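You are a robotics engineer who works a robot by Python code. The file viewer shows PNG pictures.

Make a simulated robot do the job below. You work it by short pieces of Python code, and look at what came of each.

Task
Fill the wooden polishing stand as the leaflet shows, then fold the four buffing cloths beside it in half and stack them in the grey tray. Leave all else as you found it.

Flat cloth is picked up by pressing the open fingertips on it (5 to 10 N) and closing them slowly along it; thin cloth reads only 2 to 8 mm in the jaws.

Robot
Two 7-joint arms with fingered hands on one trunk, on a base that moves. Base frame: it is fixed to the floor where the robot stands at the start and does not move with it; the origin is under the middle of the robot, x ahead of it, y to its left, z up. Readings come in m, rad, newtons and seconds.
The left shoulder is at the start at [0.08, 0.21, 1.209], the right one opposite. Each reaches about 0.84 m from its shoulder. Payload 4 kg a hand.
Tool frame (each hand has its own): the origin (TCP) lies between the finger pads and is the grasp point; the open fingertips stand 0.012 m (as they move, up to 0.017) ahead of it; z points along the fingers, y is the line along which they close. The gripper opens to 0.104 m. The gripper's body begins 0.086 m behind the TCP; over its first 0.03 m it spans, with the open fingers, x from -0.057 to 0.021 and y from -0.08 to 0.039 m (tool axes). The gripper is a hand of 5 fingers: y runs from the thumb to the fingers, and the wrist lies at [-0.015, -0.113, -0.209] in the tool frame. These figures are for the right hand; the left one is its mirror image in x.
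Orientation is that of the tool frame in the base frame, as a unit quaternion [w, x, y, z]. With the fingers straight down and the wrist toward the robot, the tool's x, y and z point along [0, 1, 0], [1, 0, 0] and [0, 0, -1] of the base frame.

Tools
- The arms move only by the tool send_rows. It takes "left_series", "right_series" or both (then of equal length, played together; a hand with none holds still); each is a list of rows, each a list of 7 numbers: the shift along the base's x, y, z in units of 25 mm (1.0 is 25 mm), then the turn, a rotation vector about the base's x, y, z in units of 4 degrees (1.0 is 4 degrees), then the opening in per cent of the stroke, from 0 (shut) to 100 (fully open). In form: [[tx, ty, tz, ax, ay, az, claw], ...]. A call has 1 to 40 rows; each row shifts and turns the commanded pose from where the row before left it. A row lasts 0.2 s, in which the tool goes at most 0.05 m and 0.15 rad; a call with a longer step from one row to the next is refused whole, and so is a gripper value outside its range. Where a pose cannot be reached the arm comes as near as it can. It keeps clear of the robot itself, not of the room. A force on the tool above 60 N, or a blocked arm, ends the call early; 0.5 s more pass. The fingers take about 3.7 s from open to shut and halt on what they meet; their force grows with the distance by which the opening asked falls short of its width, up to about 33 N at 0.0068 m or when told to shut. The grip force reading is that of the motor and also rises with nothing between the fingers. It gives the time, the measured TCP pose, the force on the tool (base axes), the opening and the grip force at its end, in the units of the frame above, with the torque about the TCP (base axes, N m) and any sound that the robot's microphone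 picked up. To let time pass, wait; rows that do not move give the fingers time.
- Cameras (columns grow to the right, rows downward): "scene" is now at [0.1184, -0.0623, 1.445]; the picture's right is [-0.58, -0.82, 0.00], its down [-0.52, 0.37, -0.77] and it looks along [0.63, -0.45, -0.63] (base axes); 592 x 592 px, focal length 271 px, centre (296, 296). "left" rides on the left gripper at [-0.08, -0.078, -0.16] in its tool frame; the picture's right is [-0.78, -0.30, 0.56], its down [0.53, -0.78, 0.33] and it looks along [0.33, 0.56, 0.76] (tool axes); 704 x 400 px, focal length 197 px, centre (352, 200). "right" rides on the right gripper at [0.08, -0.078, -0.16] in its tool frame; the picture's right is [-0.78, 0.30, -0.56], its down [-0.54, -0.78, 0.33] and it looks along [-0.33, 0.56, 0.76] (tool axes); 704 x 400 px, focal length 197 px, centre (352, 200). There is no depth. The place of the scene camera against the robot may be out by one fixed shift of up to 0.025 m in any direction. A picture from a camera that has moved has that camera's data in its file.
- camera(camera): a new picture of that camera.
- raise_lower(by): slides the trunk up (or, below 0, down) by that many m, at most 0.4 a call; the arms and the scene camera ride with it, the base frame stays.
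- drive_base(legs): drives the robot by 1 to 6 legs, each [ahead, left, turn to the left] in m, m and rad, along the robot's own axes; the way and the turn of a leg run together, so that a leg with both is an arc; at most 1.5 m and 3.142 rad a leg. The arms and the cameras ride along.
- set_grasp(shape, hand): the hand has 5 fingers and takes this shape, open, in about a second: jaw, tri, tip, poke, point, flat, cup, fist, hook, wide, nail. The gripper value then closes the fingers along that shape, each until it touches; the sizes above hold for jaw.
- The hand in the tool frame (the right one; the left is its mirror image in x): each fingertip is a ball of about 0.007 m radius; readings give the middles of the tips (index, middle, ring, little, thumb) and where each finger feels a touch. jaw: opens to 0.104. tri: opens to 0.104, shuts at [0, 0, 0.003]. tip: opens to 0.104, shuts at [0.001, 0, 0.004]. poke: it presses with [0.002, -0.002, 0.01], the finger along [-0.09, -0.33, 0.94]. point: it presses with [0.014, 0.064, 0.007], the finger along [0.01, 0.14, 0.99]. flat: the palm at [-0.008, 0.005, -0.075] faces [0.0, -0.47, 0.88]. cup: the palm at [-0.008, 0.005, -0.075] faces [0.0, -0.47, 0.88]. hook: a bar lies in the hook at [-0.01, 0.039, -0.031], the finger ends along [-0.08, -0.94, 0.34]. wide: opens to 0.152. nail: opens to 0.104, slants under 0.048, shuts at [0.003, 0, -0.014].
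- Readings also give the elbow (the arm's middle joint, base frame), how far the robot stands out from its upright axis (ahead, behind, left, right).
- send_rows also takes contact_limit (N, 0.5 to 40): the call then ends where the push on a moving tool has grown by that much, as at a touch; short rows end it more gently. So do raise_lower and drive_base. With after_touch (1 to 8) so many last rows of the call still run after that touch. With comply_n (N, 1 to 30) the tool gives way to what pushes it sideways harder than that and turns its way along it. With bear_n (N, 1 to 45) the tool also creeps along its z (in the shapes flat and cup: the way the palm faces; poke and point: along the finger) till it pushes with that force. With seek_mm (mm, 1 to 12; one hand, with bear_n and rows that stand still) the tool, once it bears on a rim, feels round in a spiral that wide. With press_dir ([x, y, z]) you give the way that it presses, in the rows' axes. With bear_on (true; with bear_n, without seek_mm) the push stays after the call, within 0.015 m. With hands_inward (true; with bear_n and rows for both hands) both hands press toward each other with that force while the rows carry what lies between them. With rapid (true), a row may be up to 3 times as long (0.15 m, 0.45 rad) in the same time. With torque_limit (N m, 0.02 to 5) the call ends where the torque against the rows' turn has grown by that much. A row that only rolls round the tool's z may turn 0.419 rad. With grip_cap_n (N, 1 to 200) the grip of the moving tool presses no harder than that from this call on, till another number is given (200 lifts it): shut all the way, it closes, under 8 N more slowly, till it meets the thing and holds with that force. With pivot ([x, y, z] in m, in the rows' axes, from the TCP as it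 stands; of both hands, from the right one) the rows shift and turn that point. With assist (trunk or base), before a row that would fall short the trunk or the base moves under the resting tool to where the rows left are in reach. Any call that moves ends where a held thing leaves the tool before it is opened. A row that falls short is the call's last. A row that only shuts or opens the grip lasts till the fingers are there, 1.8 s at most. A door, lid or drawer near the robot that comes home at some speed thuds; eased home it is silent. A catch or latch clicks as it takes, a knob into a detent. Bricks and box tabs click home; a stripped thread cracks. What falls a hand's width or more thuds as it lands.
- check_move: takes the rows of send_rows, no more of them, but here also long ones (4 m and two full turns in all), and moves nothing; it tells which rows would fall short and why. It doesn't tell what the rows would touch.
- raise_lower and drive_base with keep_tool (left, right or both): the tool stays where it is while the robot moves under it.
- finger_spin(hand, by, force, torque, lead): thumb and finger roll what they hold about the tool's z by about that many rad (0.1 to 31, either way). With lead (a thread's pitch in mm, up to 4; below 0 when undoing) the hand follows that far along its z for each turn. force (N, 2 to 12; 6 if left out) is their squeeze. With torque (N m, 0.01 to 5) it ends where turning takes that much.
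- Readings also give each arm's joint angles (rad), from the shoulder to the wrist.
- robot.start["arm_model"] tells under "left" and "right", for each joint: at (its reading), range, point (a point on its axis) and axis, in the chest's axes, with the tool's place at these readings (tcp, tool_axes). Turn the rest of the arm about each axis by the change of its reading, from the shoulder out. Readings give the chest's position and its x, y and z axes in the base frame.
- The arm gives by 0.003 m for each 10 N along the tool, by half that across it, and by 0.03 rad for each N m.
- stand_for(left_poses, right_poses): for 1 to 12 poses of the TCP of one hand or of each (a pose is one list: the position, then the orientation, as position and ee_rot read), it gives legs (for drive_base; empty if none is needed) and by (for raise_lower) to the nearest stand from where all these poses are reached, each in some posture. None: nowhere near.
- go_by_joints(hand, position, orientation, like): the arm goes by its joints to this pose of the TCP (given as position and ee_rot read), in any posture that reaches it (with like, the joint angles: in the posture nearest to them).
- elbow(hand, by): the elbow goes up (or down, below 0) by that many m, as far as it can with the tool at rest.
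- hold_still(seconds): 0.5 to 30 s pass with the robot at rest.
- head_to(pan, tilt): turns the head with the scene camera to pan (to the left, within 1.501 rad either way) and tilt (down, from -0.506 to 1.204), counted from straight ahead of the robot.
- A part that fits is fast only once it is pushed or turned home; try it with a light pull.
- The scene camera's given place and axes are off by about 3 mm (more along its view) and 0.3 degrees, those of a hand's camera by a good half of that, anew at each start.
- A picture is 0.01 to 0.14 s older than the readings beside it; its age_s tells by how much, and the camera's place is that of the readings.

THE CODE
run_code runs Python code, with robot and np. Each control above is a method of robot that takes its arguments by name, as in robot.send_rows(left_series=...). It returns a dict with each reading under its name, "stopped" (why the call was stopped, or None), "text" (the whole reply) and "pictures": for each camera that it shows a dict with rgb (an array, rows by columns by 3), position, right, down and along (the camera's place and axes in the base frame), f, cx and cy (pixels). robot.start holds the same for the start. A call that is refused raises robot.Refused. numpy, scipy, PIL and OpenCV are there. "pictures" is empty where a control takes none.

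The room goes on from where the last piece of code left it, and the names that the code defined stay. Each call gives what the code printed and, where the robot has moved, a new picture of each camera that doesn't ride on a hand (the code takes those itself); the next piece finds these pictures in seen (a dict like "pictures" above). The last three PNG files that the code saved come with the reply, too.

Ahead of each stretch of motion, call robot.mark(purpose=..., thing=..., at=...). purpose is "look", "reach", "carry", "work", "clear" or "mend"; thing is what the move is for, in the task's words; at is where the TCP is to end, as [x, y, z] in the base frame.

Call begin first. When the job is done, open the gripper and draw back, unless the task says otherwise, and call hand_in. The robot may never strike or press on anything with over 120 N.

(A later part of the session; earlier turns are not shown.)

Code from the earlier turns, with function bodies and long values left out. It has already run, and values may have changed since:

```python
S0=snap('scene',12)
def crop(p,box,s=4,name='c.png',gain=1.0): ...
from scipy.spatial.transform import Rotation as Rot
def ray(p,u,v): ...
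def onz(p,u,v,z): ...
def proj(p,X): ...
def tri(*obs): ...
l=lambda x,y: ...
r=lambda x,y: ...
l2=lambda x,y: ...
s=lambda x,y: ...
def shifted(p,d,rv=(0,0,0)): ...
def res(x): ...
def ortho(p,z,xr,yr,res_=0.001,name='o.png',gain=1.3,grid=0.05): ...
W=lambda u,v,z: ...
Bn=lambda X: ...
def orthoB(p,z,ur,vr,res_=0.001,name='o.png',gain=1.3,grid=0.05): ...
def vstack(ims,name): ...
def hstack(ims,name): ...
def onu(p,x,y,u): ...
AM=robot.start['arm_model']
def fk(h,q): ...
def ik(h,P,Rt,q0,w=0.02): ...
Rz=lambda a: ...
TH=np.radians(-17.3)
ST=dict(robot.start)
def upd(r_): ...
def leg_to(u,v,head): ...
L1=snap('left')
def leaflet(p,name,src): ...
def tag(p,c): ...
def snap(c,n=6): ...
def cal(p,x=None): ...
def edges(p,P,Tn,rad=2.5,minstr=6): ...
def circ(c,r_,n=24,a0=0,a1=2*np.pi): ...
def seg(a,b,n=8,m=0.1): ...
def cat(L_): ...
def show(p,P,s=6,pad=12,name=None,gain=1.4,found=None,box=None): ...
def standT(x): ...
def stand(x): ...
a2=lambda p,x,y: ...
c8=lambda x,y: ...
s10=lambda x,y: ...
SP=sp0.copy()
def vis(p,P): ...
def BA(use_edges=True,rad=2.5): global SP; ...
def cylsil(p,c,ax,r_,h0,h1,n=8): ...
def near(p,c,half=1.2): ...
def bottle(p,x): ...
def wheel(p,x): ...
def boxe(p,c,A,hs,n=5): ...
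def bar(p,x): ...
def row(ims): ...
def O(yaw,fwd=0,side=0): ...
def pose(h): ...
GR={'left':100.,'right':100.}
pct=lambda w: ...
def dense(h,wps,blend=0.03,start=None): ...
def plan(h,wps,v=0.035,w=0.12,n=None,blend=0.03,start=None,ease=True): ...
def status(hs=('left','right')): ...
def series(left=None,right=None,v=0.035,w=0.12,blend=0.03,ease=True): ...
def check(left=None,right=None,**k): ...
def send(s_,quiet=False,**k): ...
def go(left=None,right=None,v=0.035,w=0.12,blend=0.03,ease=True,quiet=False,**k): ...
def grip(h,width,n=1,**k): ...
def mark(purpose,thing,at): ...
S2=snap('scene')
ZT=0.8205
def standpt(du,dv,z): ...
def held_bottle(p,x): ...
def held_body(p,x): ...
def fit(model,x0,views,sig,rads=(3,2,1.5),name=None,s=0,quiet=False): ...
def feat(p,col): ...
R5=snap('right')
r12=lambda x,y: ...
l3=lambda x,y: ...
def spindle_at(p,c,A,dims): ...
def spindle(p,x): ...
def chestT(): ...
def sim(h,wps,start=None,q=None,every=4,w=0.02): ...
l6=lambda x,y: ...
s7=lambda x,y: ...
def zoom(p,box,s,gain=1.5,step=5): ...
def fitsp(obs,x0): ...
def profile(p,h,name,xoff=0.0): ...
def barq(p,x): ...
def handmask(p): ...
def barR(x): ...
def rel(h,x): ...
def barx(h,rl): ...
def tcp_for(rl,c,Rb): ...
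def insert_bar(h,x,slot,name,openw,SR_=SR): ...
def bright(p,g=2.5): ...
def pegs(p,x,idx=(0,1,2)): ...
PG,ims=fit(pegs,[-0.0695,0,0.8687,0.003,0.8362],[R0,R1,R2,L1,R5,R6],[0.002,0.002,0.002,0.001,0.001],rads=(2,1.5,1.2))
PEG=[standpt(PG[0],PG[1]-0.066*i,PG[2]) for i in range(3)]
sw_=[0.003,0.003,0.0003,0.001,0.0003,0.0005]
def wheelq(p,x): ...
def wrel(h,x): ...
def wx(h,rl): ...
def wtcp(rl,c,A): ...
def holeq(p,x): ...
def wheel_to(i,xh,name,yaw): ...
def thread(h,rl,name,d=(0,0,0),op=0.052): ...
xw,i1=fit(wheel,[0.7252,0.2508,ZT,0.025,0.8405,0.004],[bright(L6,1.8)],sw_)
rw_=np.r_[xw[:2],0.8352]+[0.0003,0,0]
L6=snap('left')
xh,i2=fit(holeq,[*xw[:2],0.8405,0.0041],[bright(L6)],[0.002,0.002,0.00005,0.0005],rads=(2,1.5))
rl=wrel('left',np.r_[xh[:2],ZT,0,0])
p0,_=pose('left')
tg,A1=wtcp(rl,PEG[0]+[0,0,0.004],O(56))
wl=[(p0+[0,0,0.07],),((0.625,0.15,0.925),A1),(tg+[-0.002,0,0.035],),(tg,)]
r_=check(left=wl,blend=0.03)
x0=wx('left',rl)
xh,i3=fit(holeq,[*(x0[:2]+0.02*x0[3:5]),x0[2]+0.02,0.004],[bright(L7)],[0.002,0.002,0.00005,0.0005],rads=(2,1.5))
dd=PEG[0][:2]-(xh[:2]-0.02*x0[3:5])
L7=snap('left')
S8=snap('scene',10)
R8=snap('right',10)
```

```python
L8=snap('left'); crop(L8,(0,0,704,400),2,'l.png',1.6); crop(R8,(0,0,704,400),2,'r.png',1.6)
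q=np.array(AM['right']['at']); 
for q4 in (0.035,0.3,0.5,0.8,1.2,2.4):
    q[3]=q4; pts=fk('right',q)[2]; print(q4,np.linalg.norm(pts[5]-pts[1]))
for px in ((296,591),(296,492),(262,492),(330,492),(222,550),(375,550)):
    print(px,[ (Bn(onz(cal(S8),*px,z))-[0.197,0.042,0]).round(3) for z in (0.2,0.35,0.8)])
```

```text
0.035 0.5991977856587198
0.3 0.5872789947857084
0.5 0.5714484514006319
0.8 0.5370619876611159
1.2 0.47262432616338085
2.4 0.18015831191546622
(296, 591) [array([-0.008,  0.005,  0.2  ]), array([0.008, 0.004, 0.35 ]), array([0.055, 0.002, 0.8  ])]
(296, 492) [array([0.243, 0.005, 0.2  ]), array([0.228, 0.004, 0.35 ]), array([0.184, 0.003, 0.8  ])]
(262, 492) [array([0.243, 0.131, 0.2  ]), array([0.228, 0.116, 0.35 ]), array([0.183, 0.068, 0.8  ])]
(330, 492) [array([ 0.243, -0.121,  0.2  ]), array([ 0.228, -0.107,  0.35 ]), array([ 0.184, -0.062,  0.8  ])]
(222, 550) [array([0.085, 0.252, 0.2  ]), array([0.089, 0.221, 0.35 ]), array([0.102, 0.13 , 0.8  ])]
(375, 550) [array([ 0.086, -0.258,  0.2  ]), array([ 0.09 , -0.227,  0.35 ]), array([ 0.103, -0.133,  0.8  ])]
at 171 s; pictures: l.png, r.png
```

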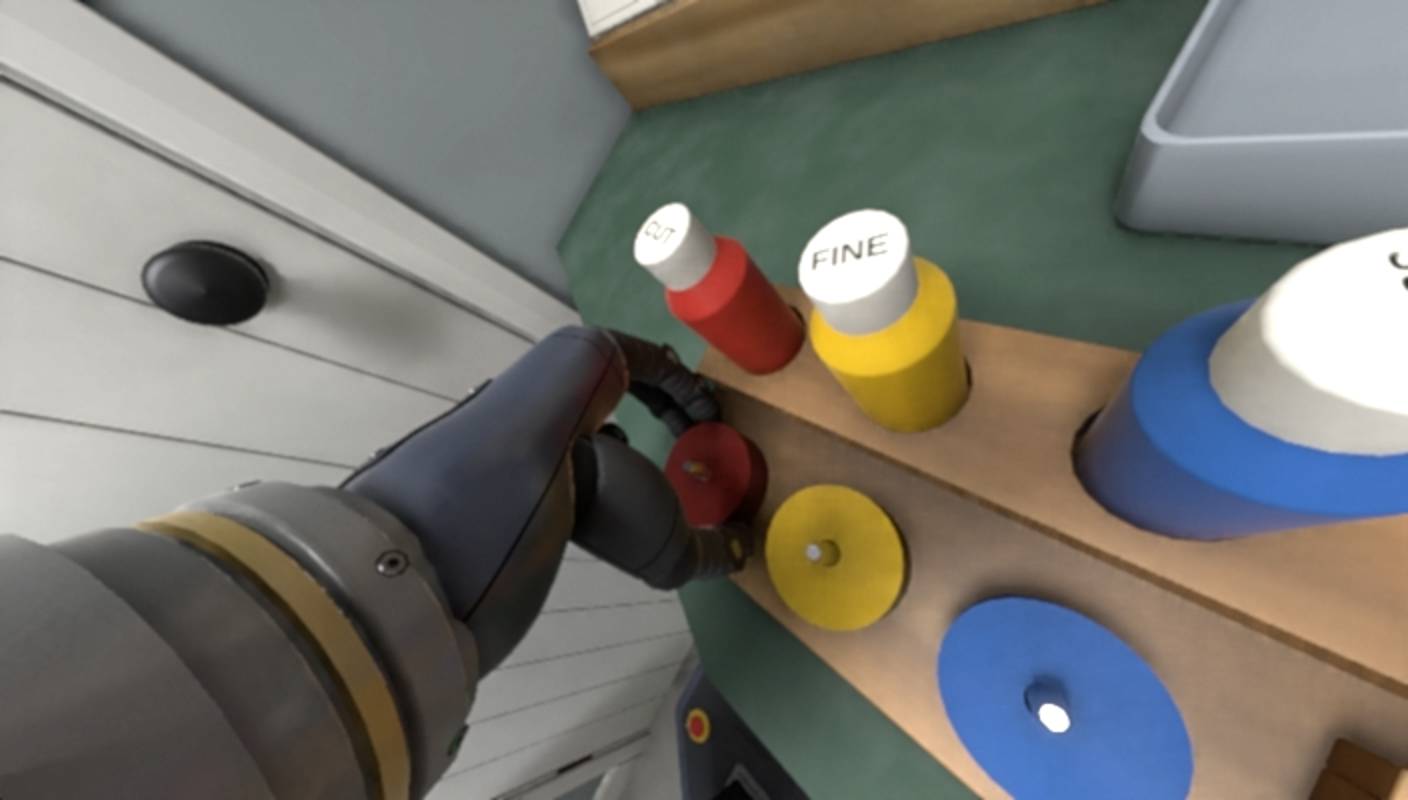

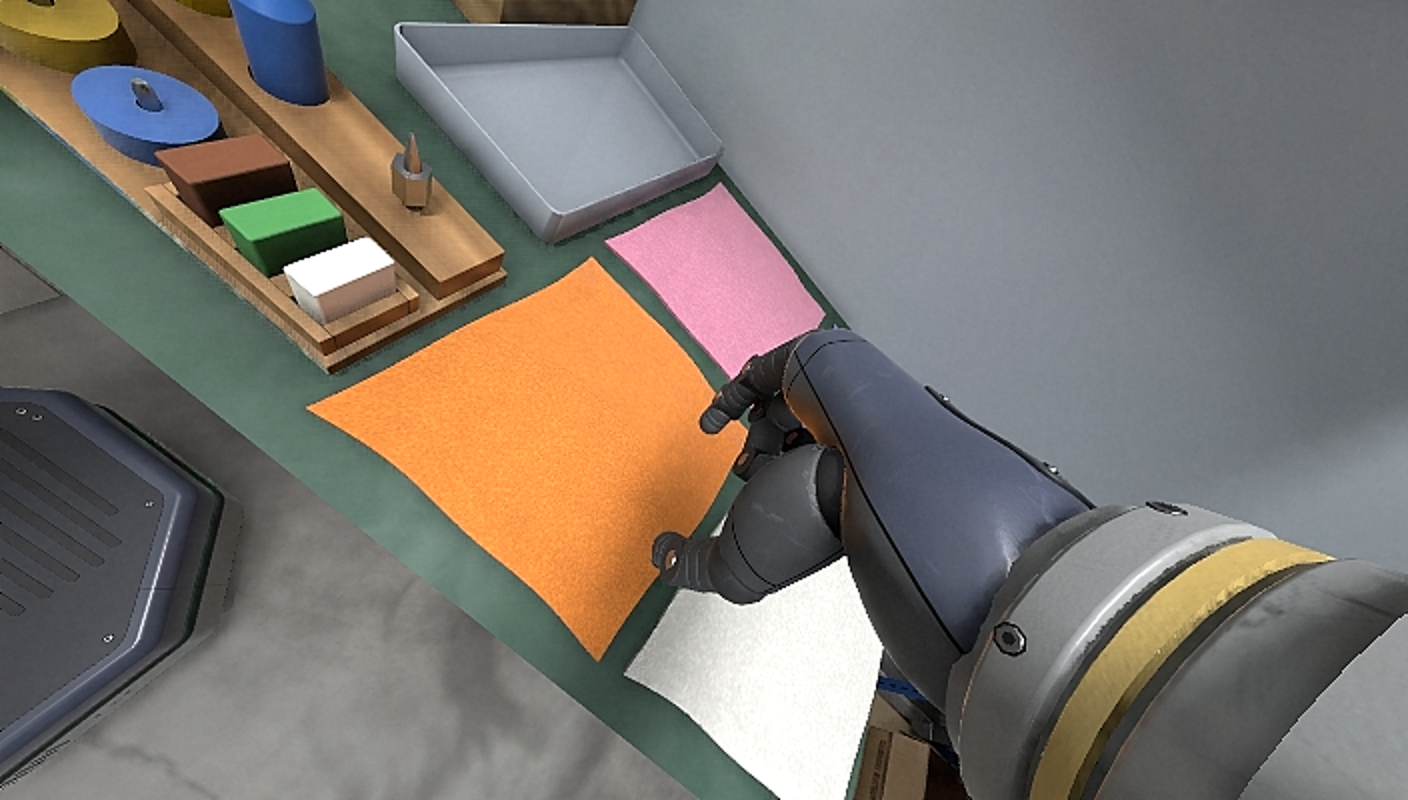

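```python
HS=0.092
Ru=lambda a: Rot.from_rotvec([np.radians(a),0,0]).as_matrix()
def pick_poses(cu,cv,z=0.833,toe=12): return {'left':(np.array([cu,cv+HS,z]),O(-toe)),'right':(np.array([cu,cv-HS,z]),O(toe))}
TC=np.array([0.929,-0.139])
def tray_poses(v,z,tilt=22,yl=62,yr=80):
    return {'left':(np.array([TC[0]-HS,v+0.003,z]),Ru(tilt)@O(yl)),'right':(np.array([TC[0]+HS,v-0.003,z]),Ru(tilt)@O(yr))}
def wrist(h,P,A): return P+A@np.array([0.015 if h=='left' else -0.015,-0.113,-0.209])
def shoulder(h,b): return np.array([b[0],b[1],1.209+b[3]])+Rz(b[2])@np.array([0.08,0.21 if h=='left' else -0.21,0])
def dists(ps,b): return [np.linalg.norm(wrist(h,*ps[h])-shoulder(h,b)) for h in('left','right')]
print(tray_poses(-0.08,0.95)['right'][1][:,2])
sets={'tray':[tray_poses(-0.075,0.99),tray_poses(-0.085,0.93),tray_poses(-0.18,0.85)],'pink':[pick_poses(0.963,-0.38)],'purple':[pick_poses(0.963,-0.652)]}
for names in (['tray','pink'],['tray','pink','purple']):
  for ub in (0.33,0.36,0.39):
    for dz in (0,-0.05):
        best=min((max(max(dists(ps,(ub,vb,h,dz))) for n in names for ps in sets[n]),vb,h) for vb in np.arange(-0.5,-0.15,0.02) for h in range(0,40,3))
        print(names,ub,dz,np.round(best,3))
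```

```text
[ 0.      0.3746 -0.9272]
['tray', 'pink'] 0.33 0 [ 0.584 -0.32  24.   ]
['tray', 'pink'] 0.33 -0.05 [ 0.572 -0.32  24.   ]
['tray', 'pink'] 0.36 0 [ 0.556 -0.32  24.   ]
['tray', 'pink'] 0.36 -0.05 [ 0.545 -0.32  24.   ]
['tray', 'pink'] 0.39 0 [ 0.529 -0.32  24.   ]
['tray', 'pink'] 0.39 -0.05 [ 0.517 -0.32  24.   ]
['tray', 'pink', 'purple'] 0.33 0 [ 0.641 -0.44  24.   ]
['tray', 'pink', 'purple'] 0.33 -0.05 [ 0.63 -0.44 24.  ]
['tray', 'pink', 'purple'] 0.36 0 [ 0.616 -0.46  27.   ]
['tray', 'pink', 'purple'] 0.36 -0.05 [ 0.604 -0.46  27.   ]
['tray', 'pink', 'purple'] 0.39 0 [ 0.591 -0.48  30.   ]
['tray', 'pink', 'purple'] 0.39 -0.05 [ 0.578 -0.48  30.   ]
at 171 s; pictures: none, as the robot has not moved
```

```python
print('rack foot',Bn(onz(cal(S0),476,322,0)),Bn(onz(cal(S0),560,385,0)))
p0,_=pose('left'); mark('clear','red wheel',(0.62,0.2,1.0))
go(left=[(p0+[0,0,0.05],),(p0+[0,0.02,0.13],O(45)),((0.62,0.22,1.0),O(0))],v=0.035,blend=0.03)
S8=snap('scene'); crop(S8,(255,295,435,400),7,'a.png',1.4)
mark('reach','orange cloth',(0.62,-0.2,1.0))
upd(robot.drive_base(legs=[leg_to(0.21,-0.37,TH)])); upd(robot.set_grasp(shape='tri',hand='right')); GR['right']=100.
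status(); print(Bn([*ST['robot x, y, heading'][:2],0]),np.degrees(ST['robot x, y, heading'][2]-TH))
S10=snap('scene',10); orthoB(cal(S10),0.822,(0.5,1.15),(-0.82,0.0),0.0007,'b.png',grid=0.05);
```

```text
rack foot [ 1.1125 -1.773   0.    ] [ 0.5276 -1.8265  0.    ]
t 174.3 stopped: None ["left joints allow a turn about the tool's z of: [2.094, -3.665]"]
  left [0.6199 0.2203 1.0003] yaw -0.1 z [ 0.006 -0.002 -1.   ] F [ 0.3 -1.   0.7] w 0.0519 gf 0.1 elb [0.38 0.05 1.02] q [-1.04  0.9   1.17  2.23 -0.65 -1.78 -0.68]
t 178.0 stopped: None []
  left [ 0.6333 -0.1826  1.0005] yaw 0.3 z [ 0.007 -0.    -1.   ] F [-0.   0.1  0.7] w 0.0519 gf 0.1 elb [ 0.39 -0.36  1.02] q [-1.04  0.9   1.17  2.23 -0.65 -1.78 -0.68]
  right [ 0.6368 -0.8223  0.9848] yaw 15.4 z [-0.002  0.001 -1.   ] F [-0.6 -0.1 -0.1] w 0.1008 gf 0.1 elb [ 0.31 -0.79  1.  ] q [ 1.43  0.86 -0.76  1.65  1.09 -1.67 -0.51]
[ 0.2115 -0.3615  0.    ] 0.3404492641276354
at 178 s; pictures: scene, a.png, b.png
```

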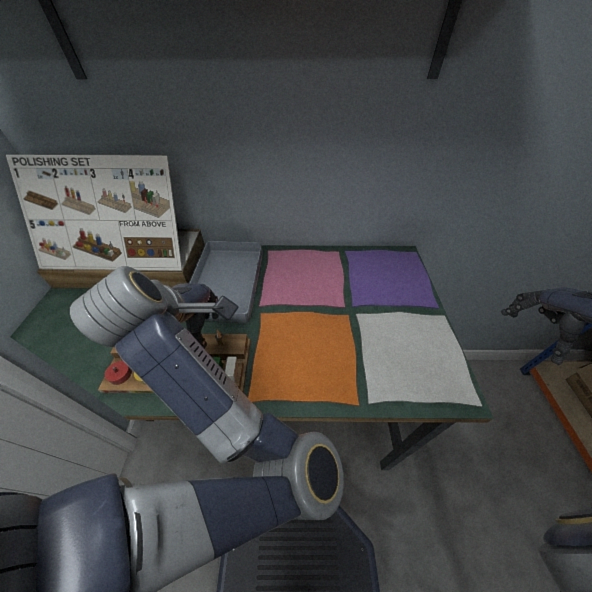

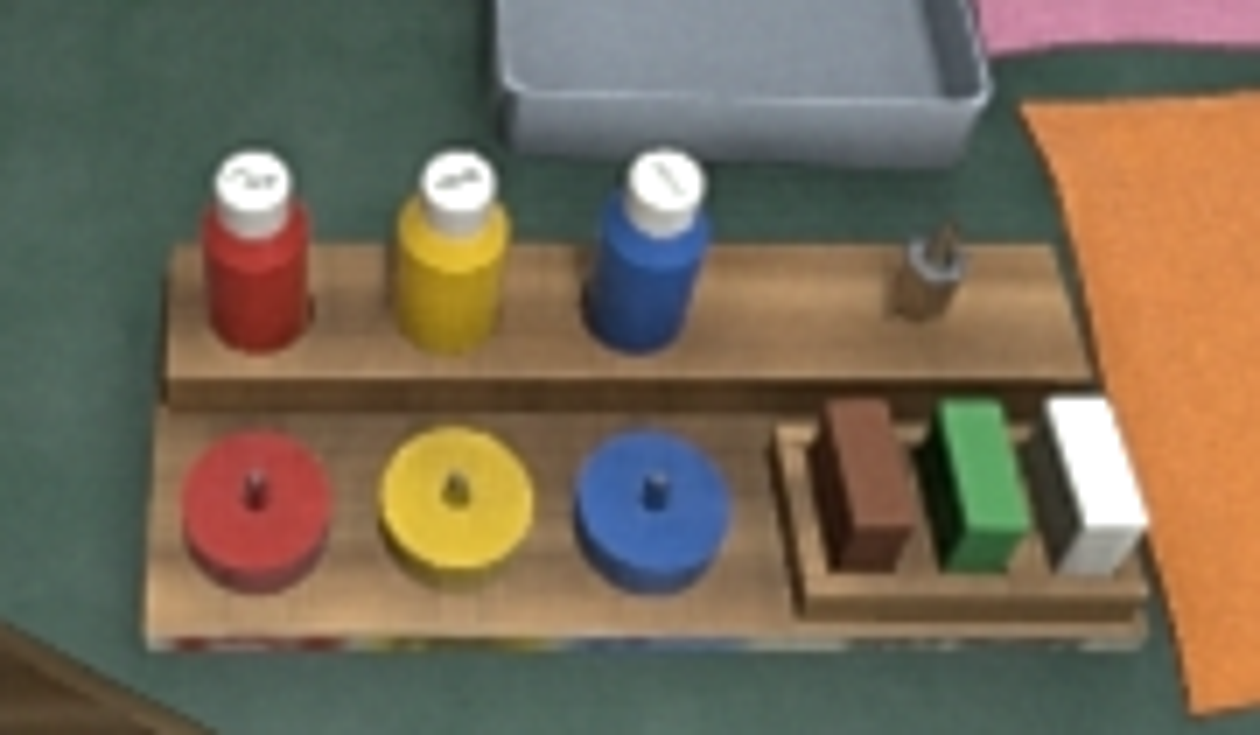

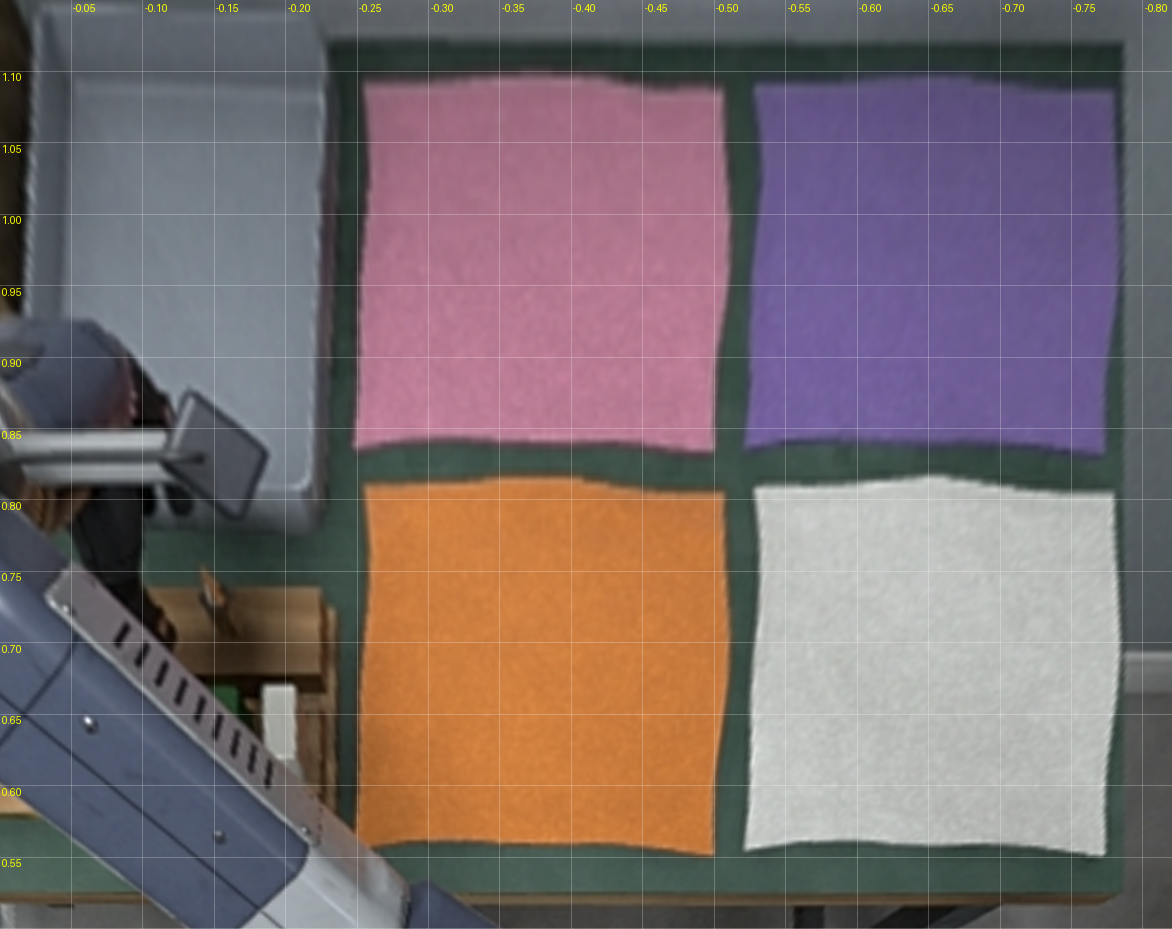

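```python
def pick_poses(cu,cv,z=0.833,toe=10,sk=0.0015): return {'left':(np.array([cu+sk,cv+HS,z]),O(-toe)),'right':(np.array([cu-sk,cv-HS,z]),O(toe))}
pp=pick_poses(0.6835,-0.380,0.845)
wl=[(pp['left'][0]+[-0.005,0.0,0.11],pp['left'][1],0.06),(pp['left'][0],)]; wr=[(pp['right'][0]+[-0.005,-0.02,0.11],pp['right'][1],0.06),(pp['right'][0],)]
r_=check(left=wl,right=wr,blend=0.04)
if 'every row' in r_['text']:
    mark('reach','orange cloth',pp['right'][0]); go(left=wl,right=wr,blend=0.04)
    L8=snap('left'); R8=snap('right'); crop(L8,(0,0,704,400),2,'l.png',1.3); crop(R8,(0,0,704,400),2,'r.png',1.3)
    print(ST['left_fingertips'],ST['right_fingertips'])
```

```text
14 rows: every row is in reach
left fingertips at the last pose, as now bent (base frame): [[0.594, -0.501, 0.841], [0.602, -0.485, 0.842], [0.574, -0.453, 0.9], [0.578, -0.441, 0.906], [0.539, -0.462, 0.842]]
right fingertips at the last pose, as now bent (base frame): [[0.569, -0.652, 0.842], [0.561, -0.669, 0.842], [0.501, -0.677, 0.901], [0.498, -0.688, 0.908], [0.452, -0.646, 0.843]]
t 181.3 stopped: None ["left joints allow a turn about the tool's z of: [1.571, -3.142]", "right joints allow a turn about the tool's z of: [1.222, -3.665]"]
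  left [ 0.6852 -0.287   0.8439] yaw -10.0 z [ 0.    -0.003 -1.   ] F [0.  0.6 0.9] w 0.0592 gf 0.1 elb [ 0.3  -0.32  0.96] q [-1.41  0.59  1.44  1.81 -0.37 -1.23 -0.38]
  right [ 0.6821 -0.4708  0.8451] yaw 10.3 z [-0.001 -0.002 -1.   ] F [-0.6  0.1  1.3] w 0.0604 gf 0.1 elb [ 0.36 -0.68  0.94] q [ 0.86  0.43 -1.35  1.86  0.16 -1.34  0.44]
[[-0.0093, 0.0377, 0.0039], [0.0092, 0.0372, 0.0048], [0.0246, -0.007, -0.0548], [0.0371, -0.0088, -0.0613], [0.0001, -0.0377, 0.0028]] [[0.0083, 0.0376, 0.0044], [-0.0084, 0.0363, 0.0035], [-0.0238, -0.0076, -0.0549], [-0.0363, -0.0081, -0.0621], [0.0001, -0.0377, 0.0026]]
at 181 s; pictures: scene, l.png, r.png
```

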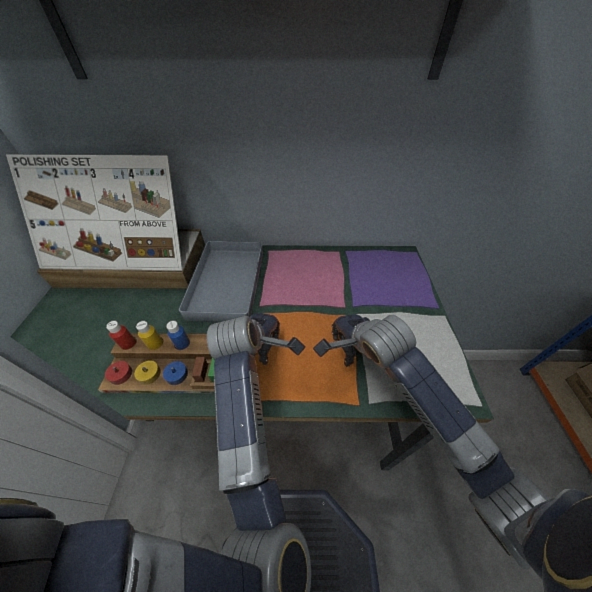

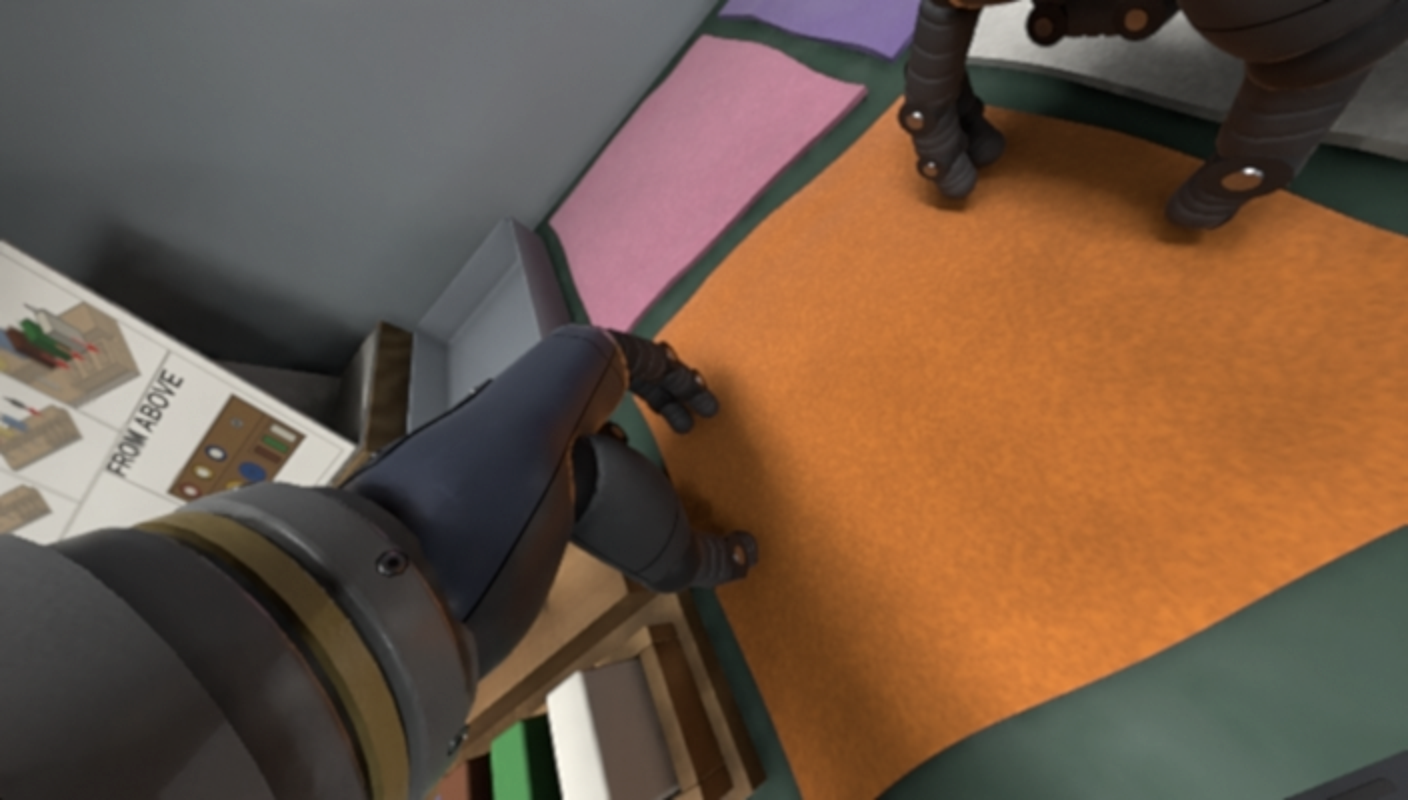

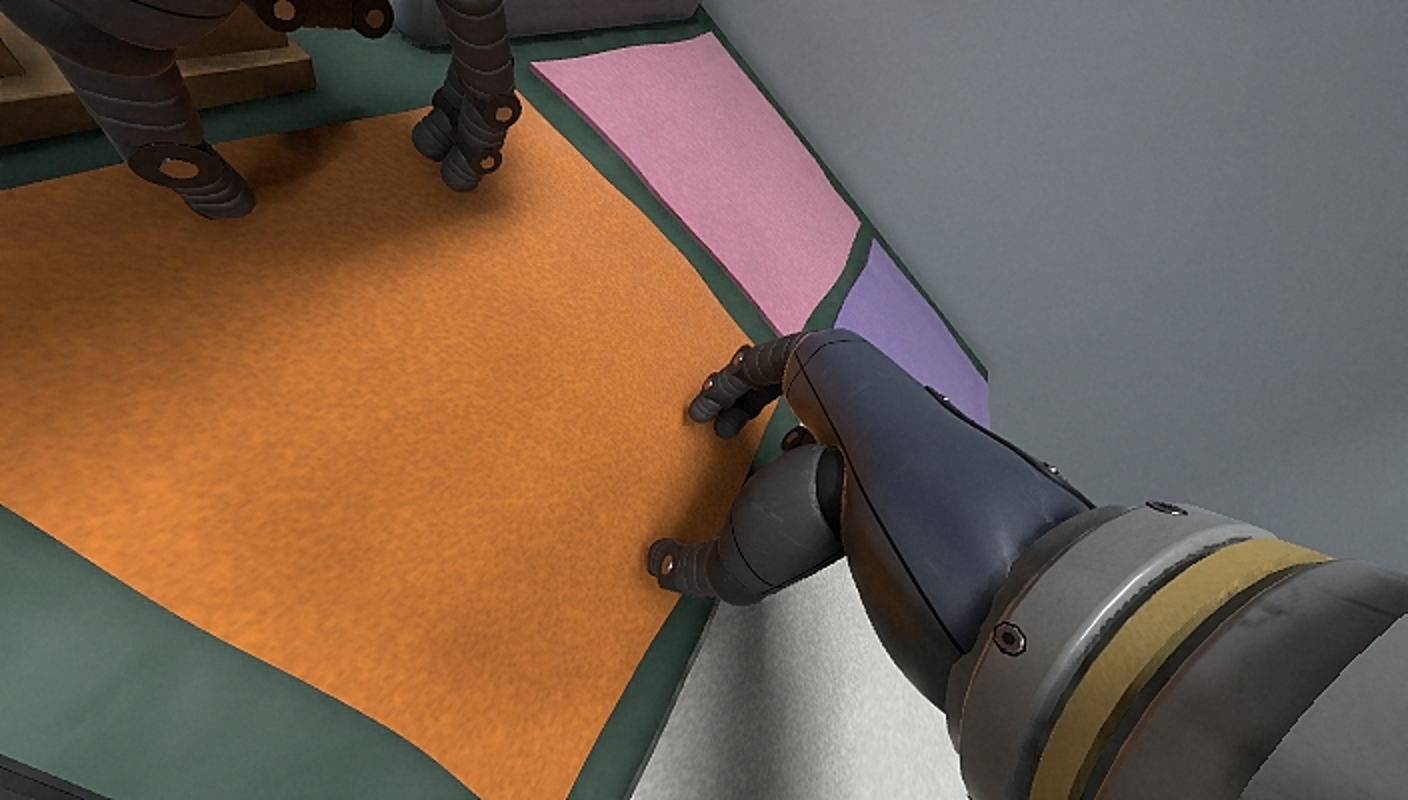

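```python
mark('work','orange cloth',pp['right'][0]-[0,0,0.01])
g0=pct(0.06); r0=[[0,0,-0.12,0,0,0,g0]]*2+[[0,0,0,0,0,0,g0]]*4
send({'left_series':r0,'right_series':r0},bear_n=7,grip_cap_n=25)
```

```text
t 182.7 stopped: None ['left_mean force: [-0.93, 0.21, 3.97]', 'right_mean force: [0.61, 0.61, 2.48]', "left joints allow a turn about the tool's z of: [1.745, -3.142]", "right joints allow a turn about the tool's z of: [1.222, -3.665]"]
  left [ 0.6851 -0.2871  0.8337] yaw -10.0 z [ 0.002 -0.004 -1.   ] F [-1.  -0.7  6.3] w 0.0592 gf 0.1 elb [ 0.29 -0.31  0.96] q [-1.43  0.56  1.46  1.79 -0.35 -1.2  -0.37]
  right [ 0.6816 -0.4711  0.8357] yaw 10.3 z [-0.001 -0.002 -1.   ] F [0.8 1.4 3.4] w 0.0604 gf 0.1 elb [ 0.35 -0.67  0.93] q [ 0.88  0.4  -1.37  1.84  0.15 -1.31  0.43]
at 183 s; pictures: scene
```

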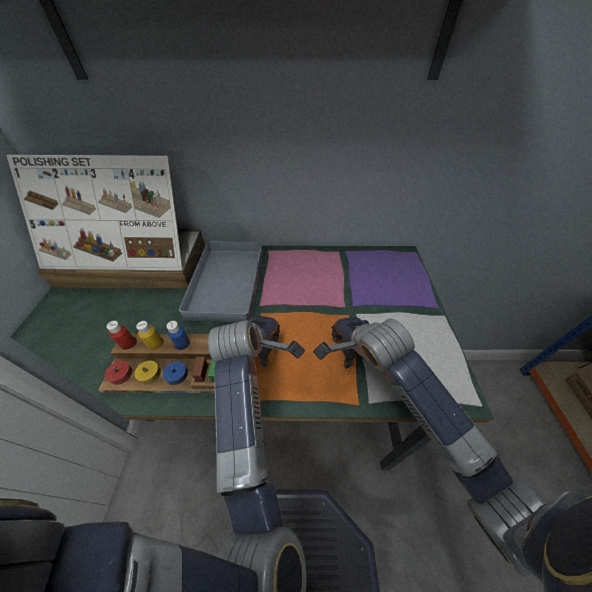

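```python
r0=[[0,0,-0.04,0,0,0,g0]]+[[0,0,0,0,0,0,g0]]*3+[[0,0,0,0,0,0,g] for g in np.linspace(g0,0,14)[1:]]+[[0,0,0,0,0,0,0]]*2
r1=[[0,0,0,0,0,0,g0]]+r0[1:]
send({'left_series':r1,'right_series':r0},bear_n=7)
L8=snap('left'); R8=snap('right'); crop(L8,(0,0,704,400),2,'l.png',1.3); crop(R8,(0,0,704,400),2,'r.png',1.3)
print(ST['left_fingertips'],ST['right_fingertips'])
```

```text
t 184.8 stopped: stopped in row 6 (right hand): the held thing left the tool; the commanded pose is now the measured one ['left_mean force: [-1.03, -0.95, 6.61]', 'right_mean force: [2.78, 0.91, 5.02]', "left joints allow a turn about the tool's z of: [1.745, -3.142]", "right joints allow a turn about the tool's z of: [1.222, -3.665]", 'stopped in row 6 (right hand): the held thing left the tool; the commanded pose is now the measured one']
  left [ 0.6853 -0.2875  0.8339] yaw -10.0 z [ 0.002 -0.004 -1.   ] F [-1.1 -1.3  5.4] w 0.0493 gf 0.0 elb [ 0.29 -0.31  0.96] q [-1.42  0.57  1.46  1.78 -0.35 -1.2  -0.37]
  right [ 0.6818 -0.4697  0.8343] yaw 10.4 z [ 0.001  0.002 -1.   ] F [-3.1 -0.1  3.4] w 0.0505 gf 0.1 elb [ 0.35 -0.67  0.93] q [ 0.88  0.39 -1.37  1.84  0.14 -1.3   0.43]
[[-0.008, 0.033, 0.0041], [0.0091, 0.0318, 0.0037], [0.0246, -0.007, -0.0548], [0.0361, -0.0085, -0.0623], [-0.0006, -0.0343, 0.0022]] [[0.0089, 0.0354, 0.0043], [-0.0088, 0.0323, 0.0038], [-0.0246, -0.0068, -0.0558], [-0.0363, -0.0081, -0.0621], [0.0003, -0.034, 0.0033]]
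at 185 s; pictures: scene, l.png, r.png
```

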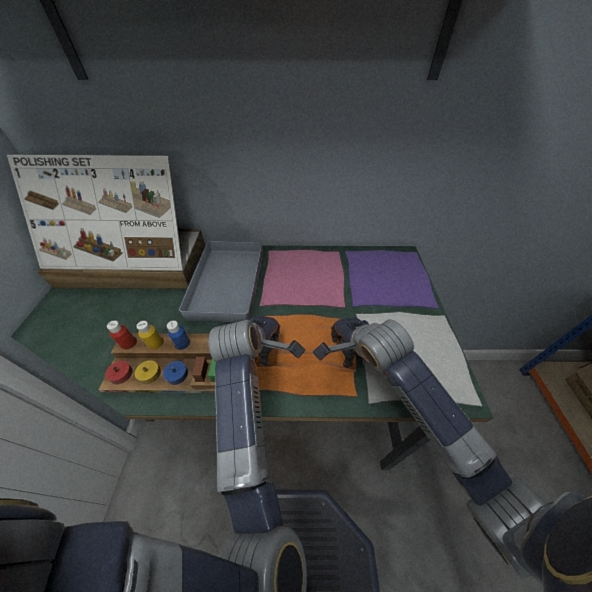

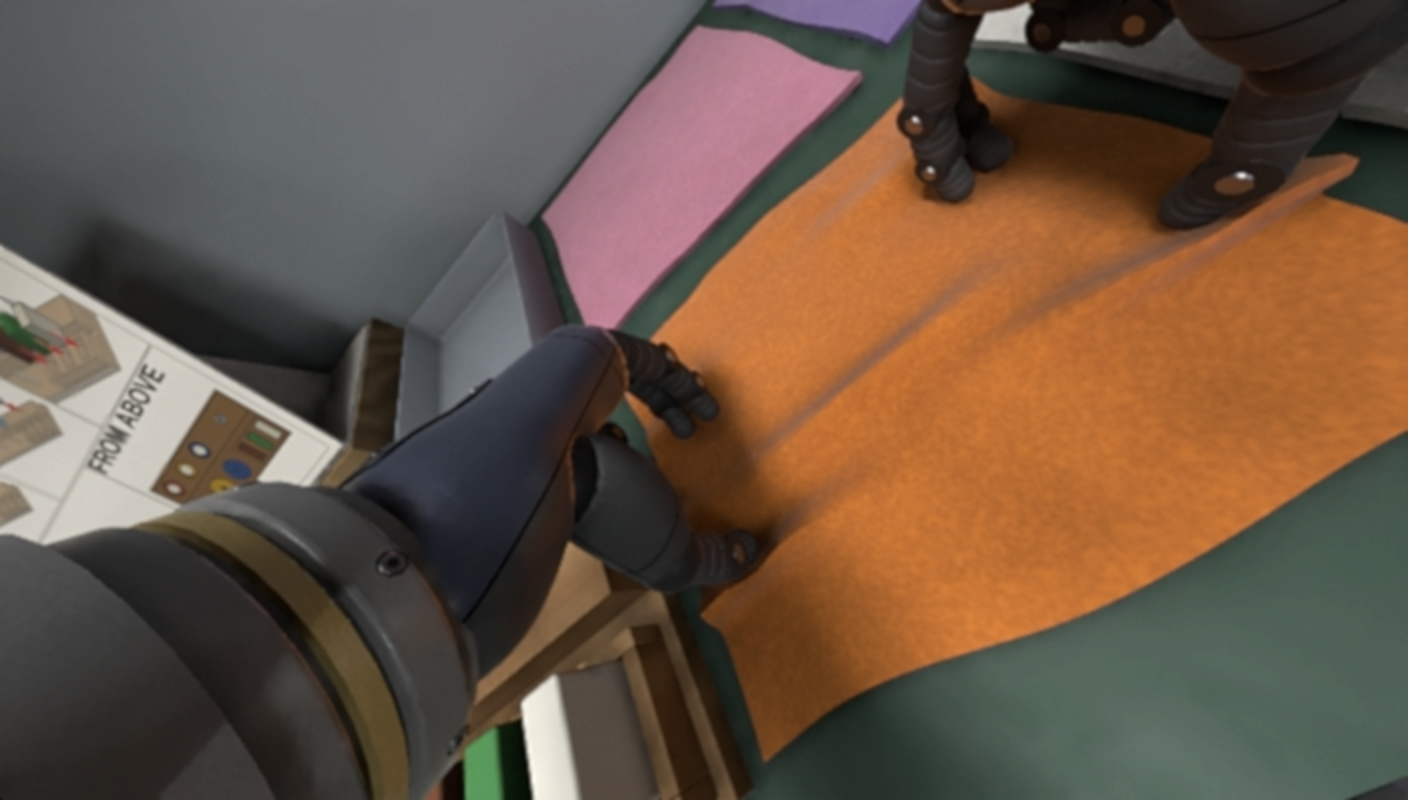

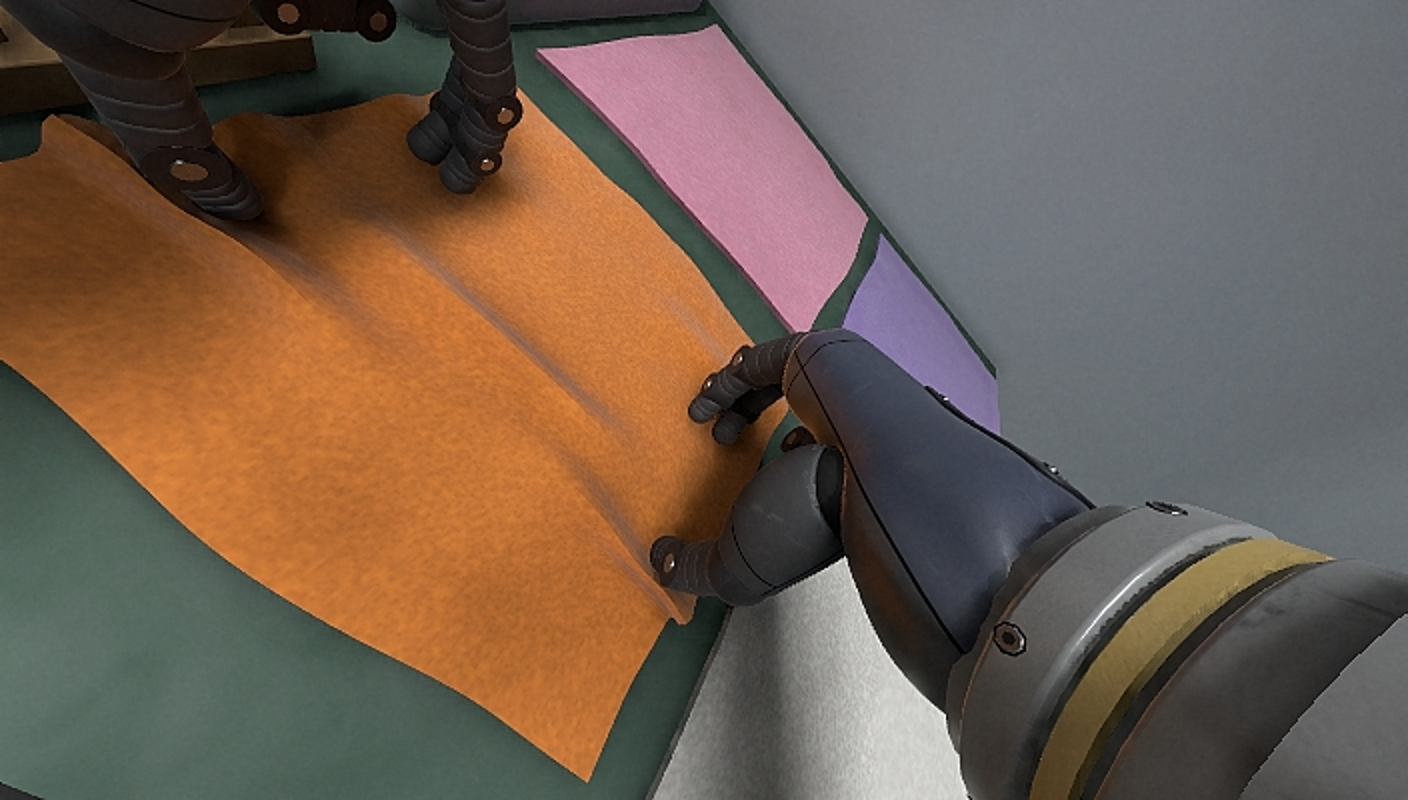

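```python
g1=pct(0.048); r0=[[0,0,0,0,0,0,g] for g in np.linspace(g1,0,11)]+[[0,0,0,0,0,0,0]]*2
send({'left_series':r0,'right_series':r0},bear_n=7)
L8=snap('left'); R8=snap('right'); crop(L8,(0,0,704,400),2,'l.png',1.3); crop(R8,(0,0,704,400),2,'r.png',1.3)
print(ST['left_fingertips'],ST['right_fingertips'])
```

```text
t 194.0 stopped: None ['left_mean force: [0.64, -1.24, 7.04]', 'right_mean force: [1.39, 0.37, 6.99]', "left joints allow a turn about the tool's z of: [1.745, -3.142]", "right joints allow a turn about the tool's z of: [1.222, -3.665]"]
  left [ 0.6864 -0.2864  0.833 ] yaw -9.7 z [ 0.009 -0.005 -1.   ] F [1.8 0.8 8.8] w 0.0082 gf 24.7 elb [ 0.29 -0.31  0.96] q [-1.43  0.56  1.46  1.78 -0.35 -1.19 -0.36]
  right [ 0.6842 -0.47    0.8339] yaw 10.3 z [ 0.009  0.004 -1.   ] F [3.9 0.3 7.7] w 0.0083 gf 25.0 elb [ 0.35 -0.67  0.93] q [ 0.89  0.39 -1.37  1.83  0.14 -1.29  0.42]
[[-0.0096, 0.0113, 0.0047], [0.0095, 0.0087, 0.0014], [0.025, -0.0044, -0.0656], [0.0365, -0.0062, -0.0698], [-0.0008, -0.0059, 0.0014]] [[0.0087, 0.0117, 0.0037], [-0.0098, 0.0093, 0.003], [-0.0255, -0.0045, -0.0658], [-0.0373, -0.0065, -0.0712], [0.0022, -0.0039, -0.0003]]
at 194 s; pictures: scene, l.png, r.png
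```

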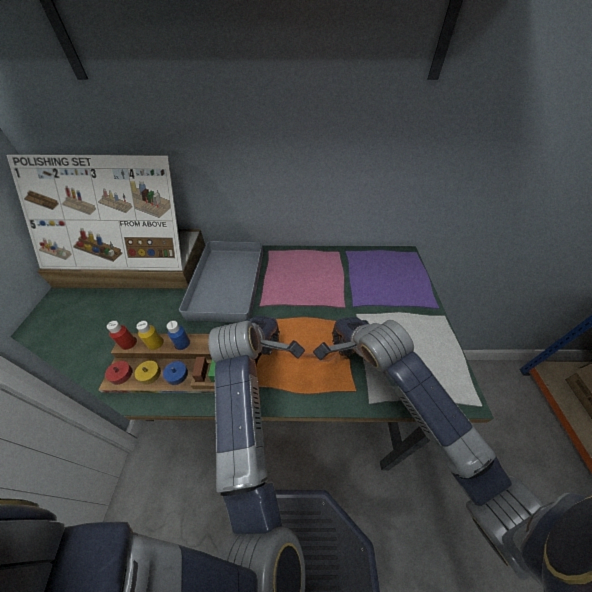

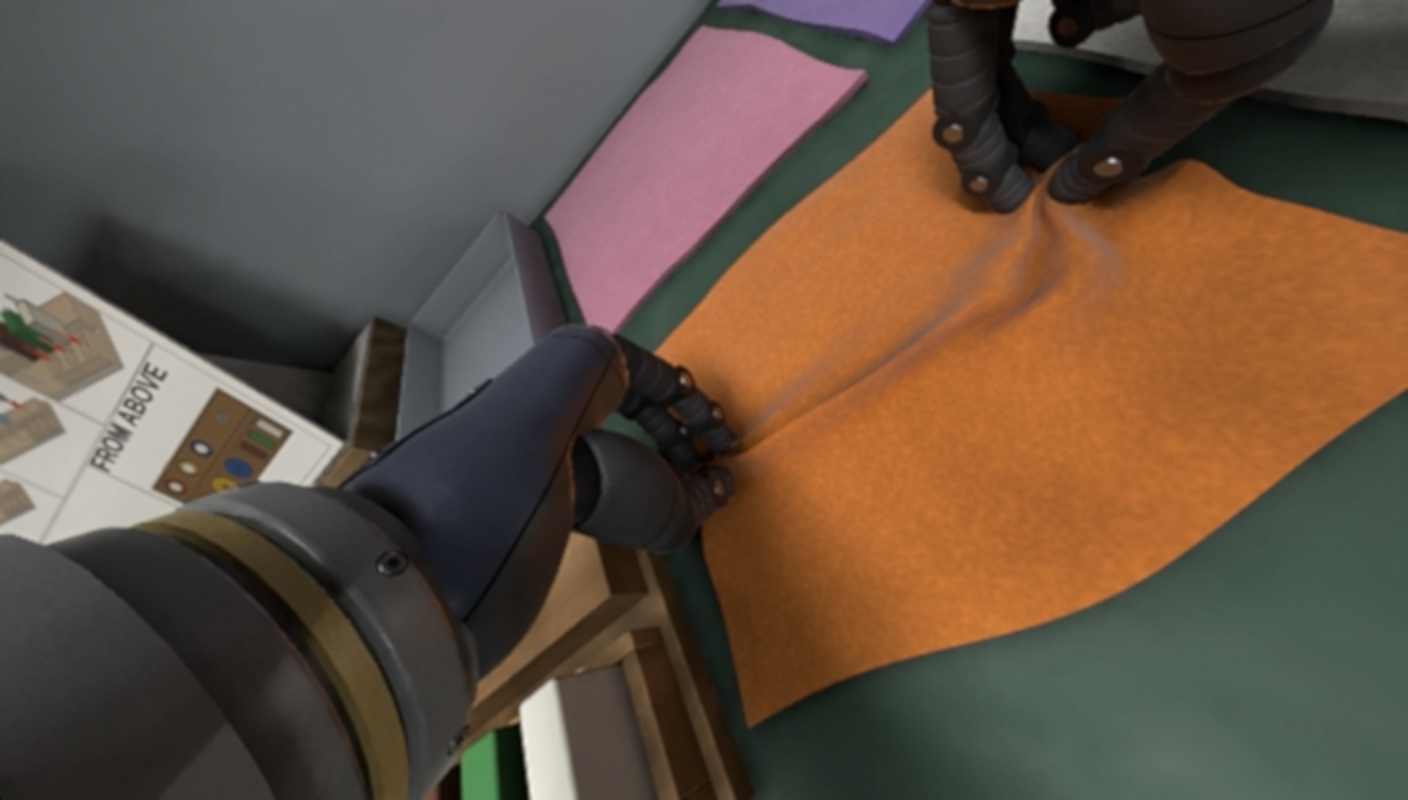

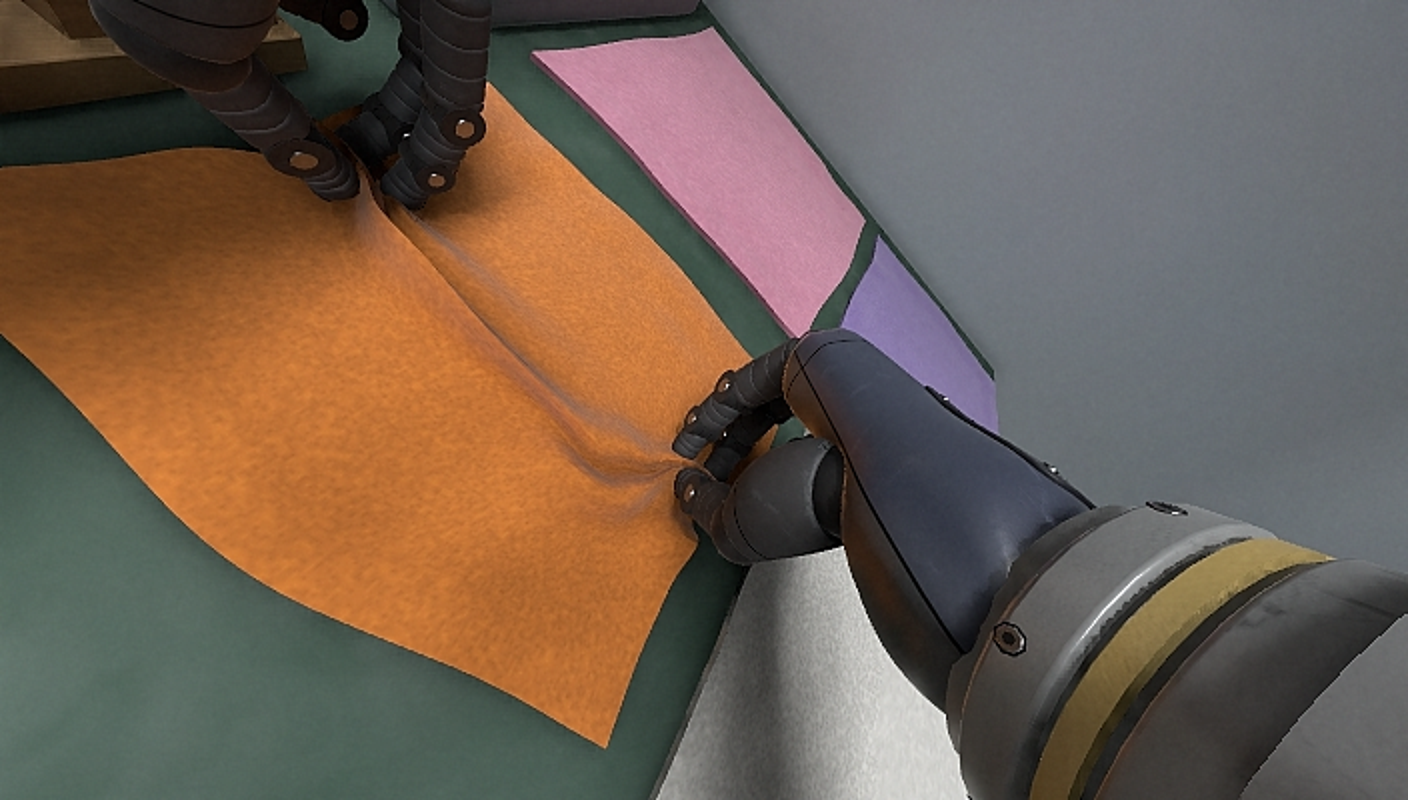

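```python
hstack([orthoB(cal(p),0.824,(0.52,0.85),(-0.54,-0.22),0.0007,None,grid=0.05) for p in (snap('scene'),L8,R8)],'a.png')
pl,Al=pose('left'); pr,Ar=pose('right')
mark('carry','orange cloth',pr+[0,0,0.165])
go(left=[(pl+[0,0,0.165],)],right=[(pr+[0,0,0.165],)],v=0.015)
L8=snap('left'); R8=snap('right'); crop(L8,(0,0,704,400),2,'l.png',1.3); crop(R8,(0,0,704,400),2,'r.png',1.3)
```

```text
t 197.1 stopped: None ["left joints allow a turn about the tool's z of: [2.618, -3.142]", "right joints allow a turn about the tool's z of: [0.524, -3.665]"]
  left [ 0.6857 -0.2873  0.9946] yaw -10.1 z [ 0.002 -0.001 -1.   ] F [-1.5 -1.8  1.4] w 0.0036 gf 25.2 elb [ 0.37 -0.37  1.02] q [-1.16  0.93  1.08  1.96 -0.67 -1.64 -0.51]
  right [ 0.6823 -0.47    0.9952] yaw 10.4 z [-0.001  0.003 -1.   ] F [ 0.4 -0.4 -3.2] w 0.0002 gf 25.4 elb [ 0.47 -0.7   1.  ] q [ 0.55  0.83 -0.98  2.01  0.48 -1.79  0.6 ]
at 198 s; pictures: scene, a.png, l.png, r.png
```

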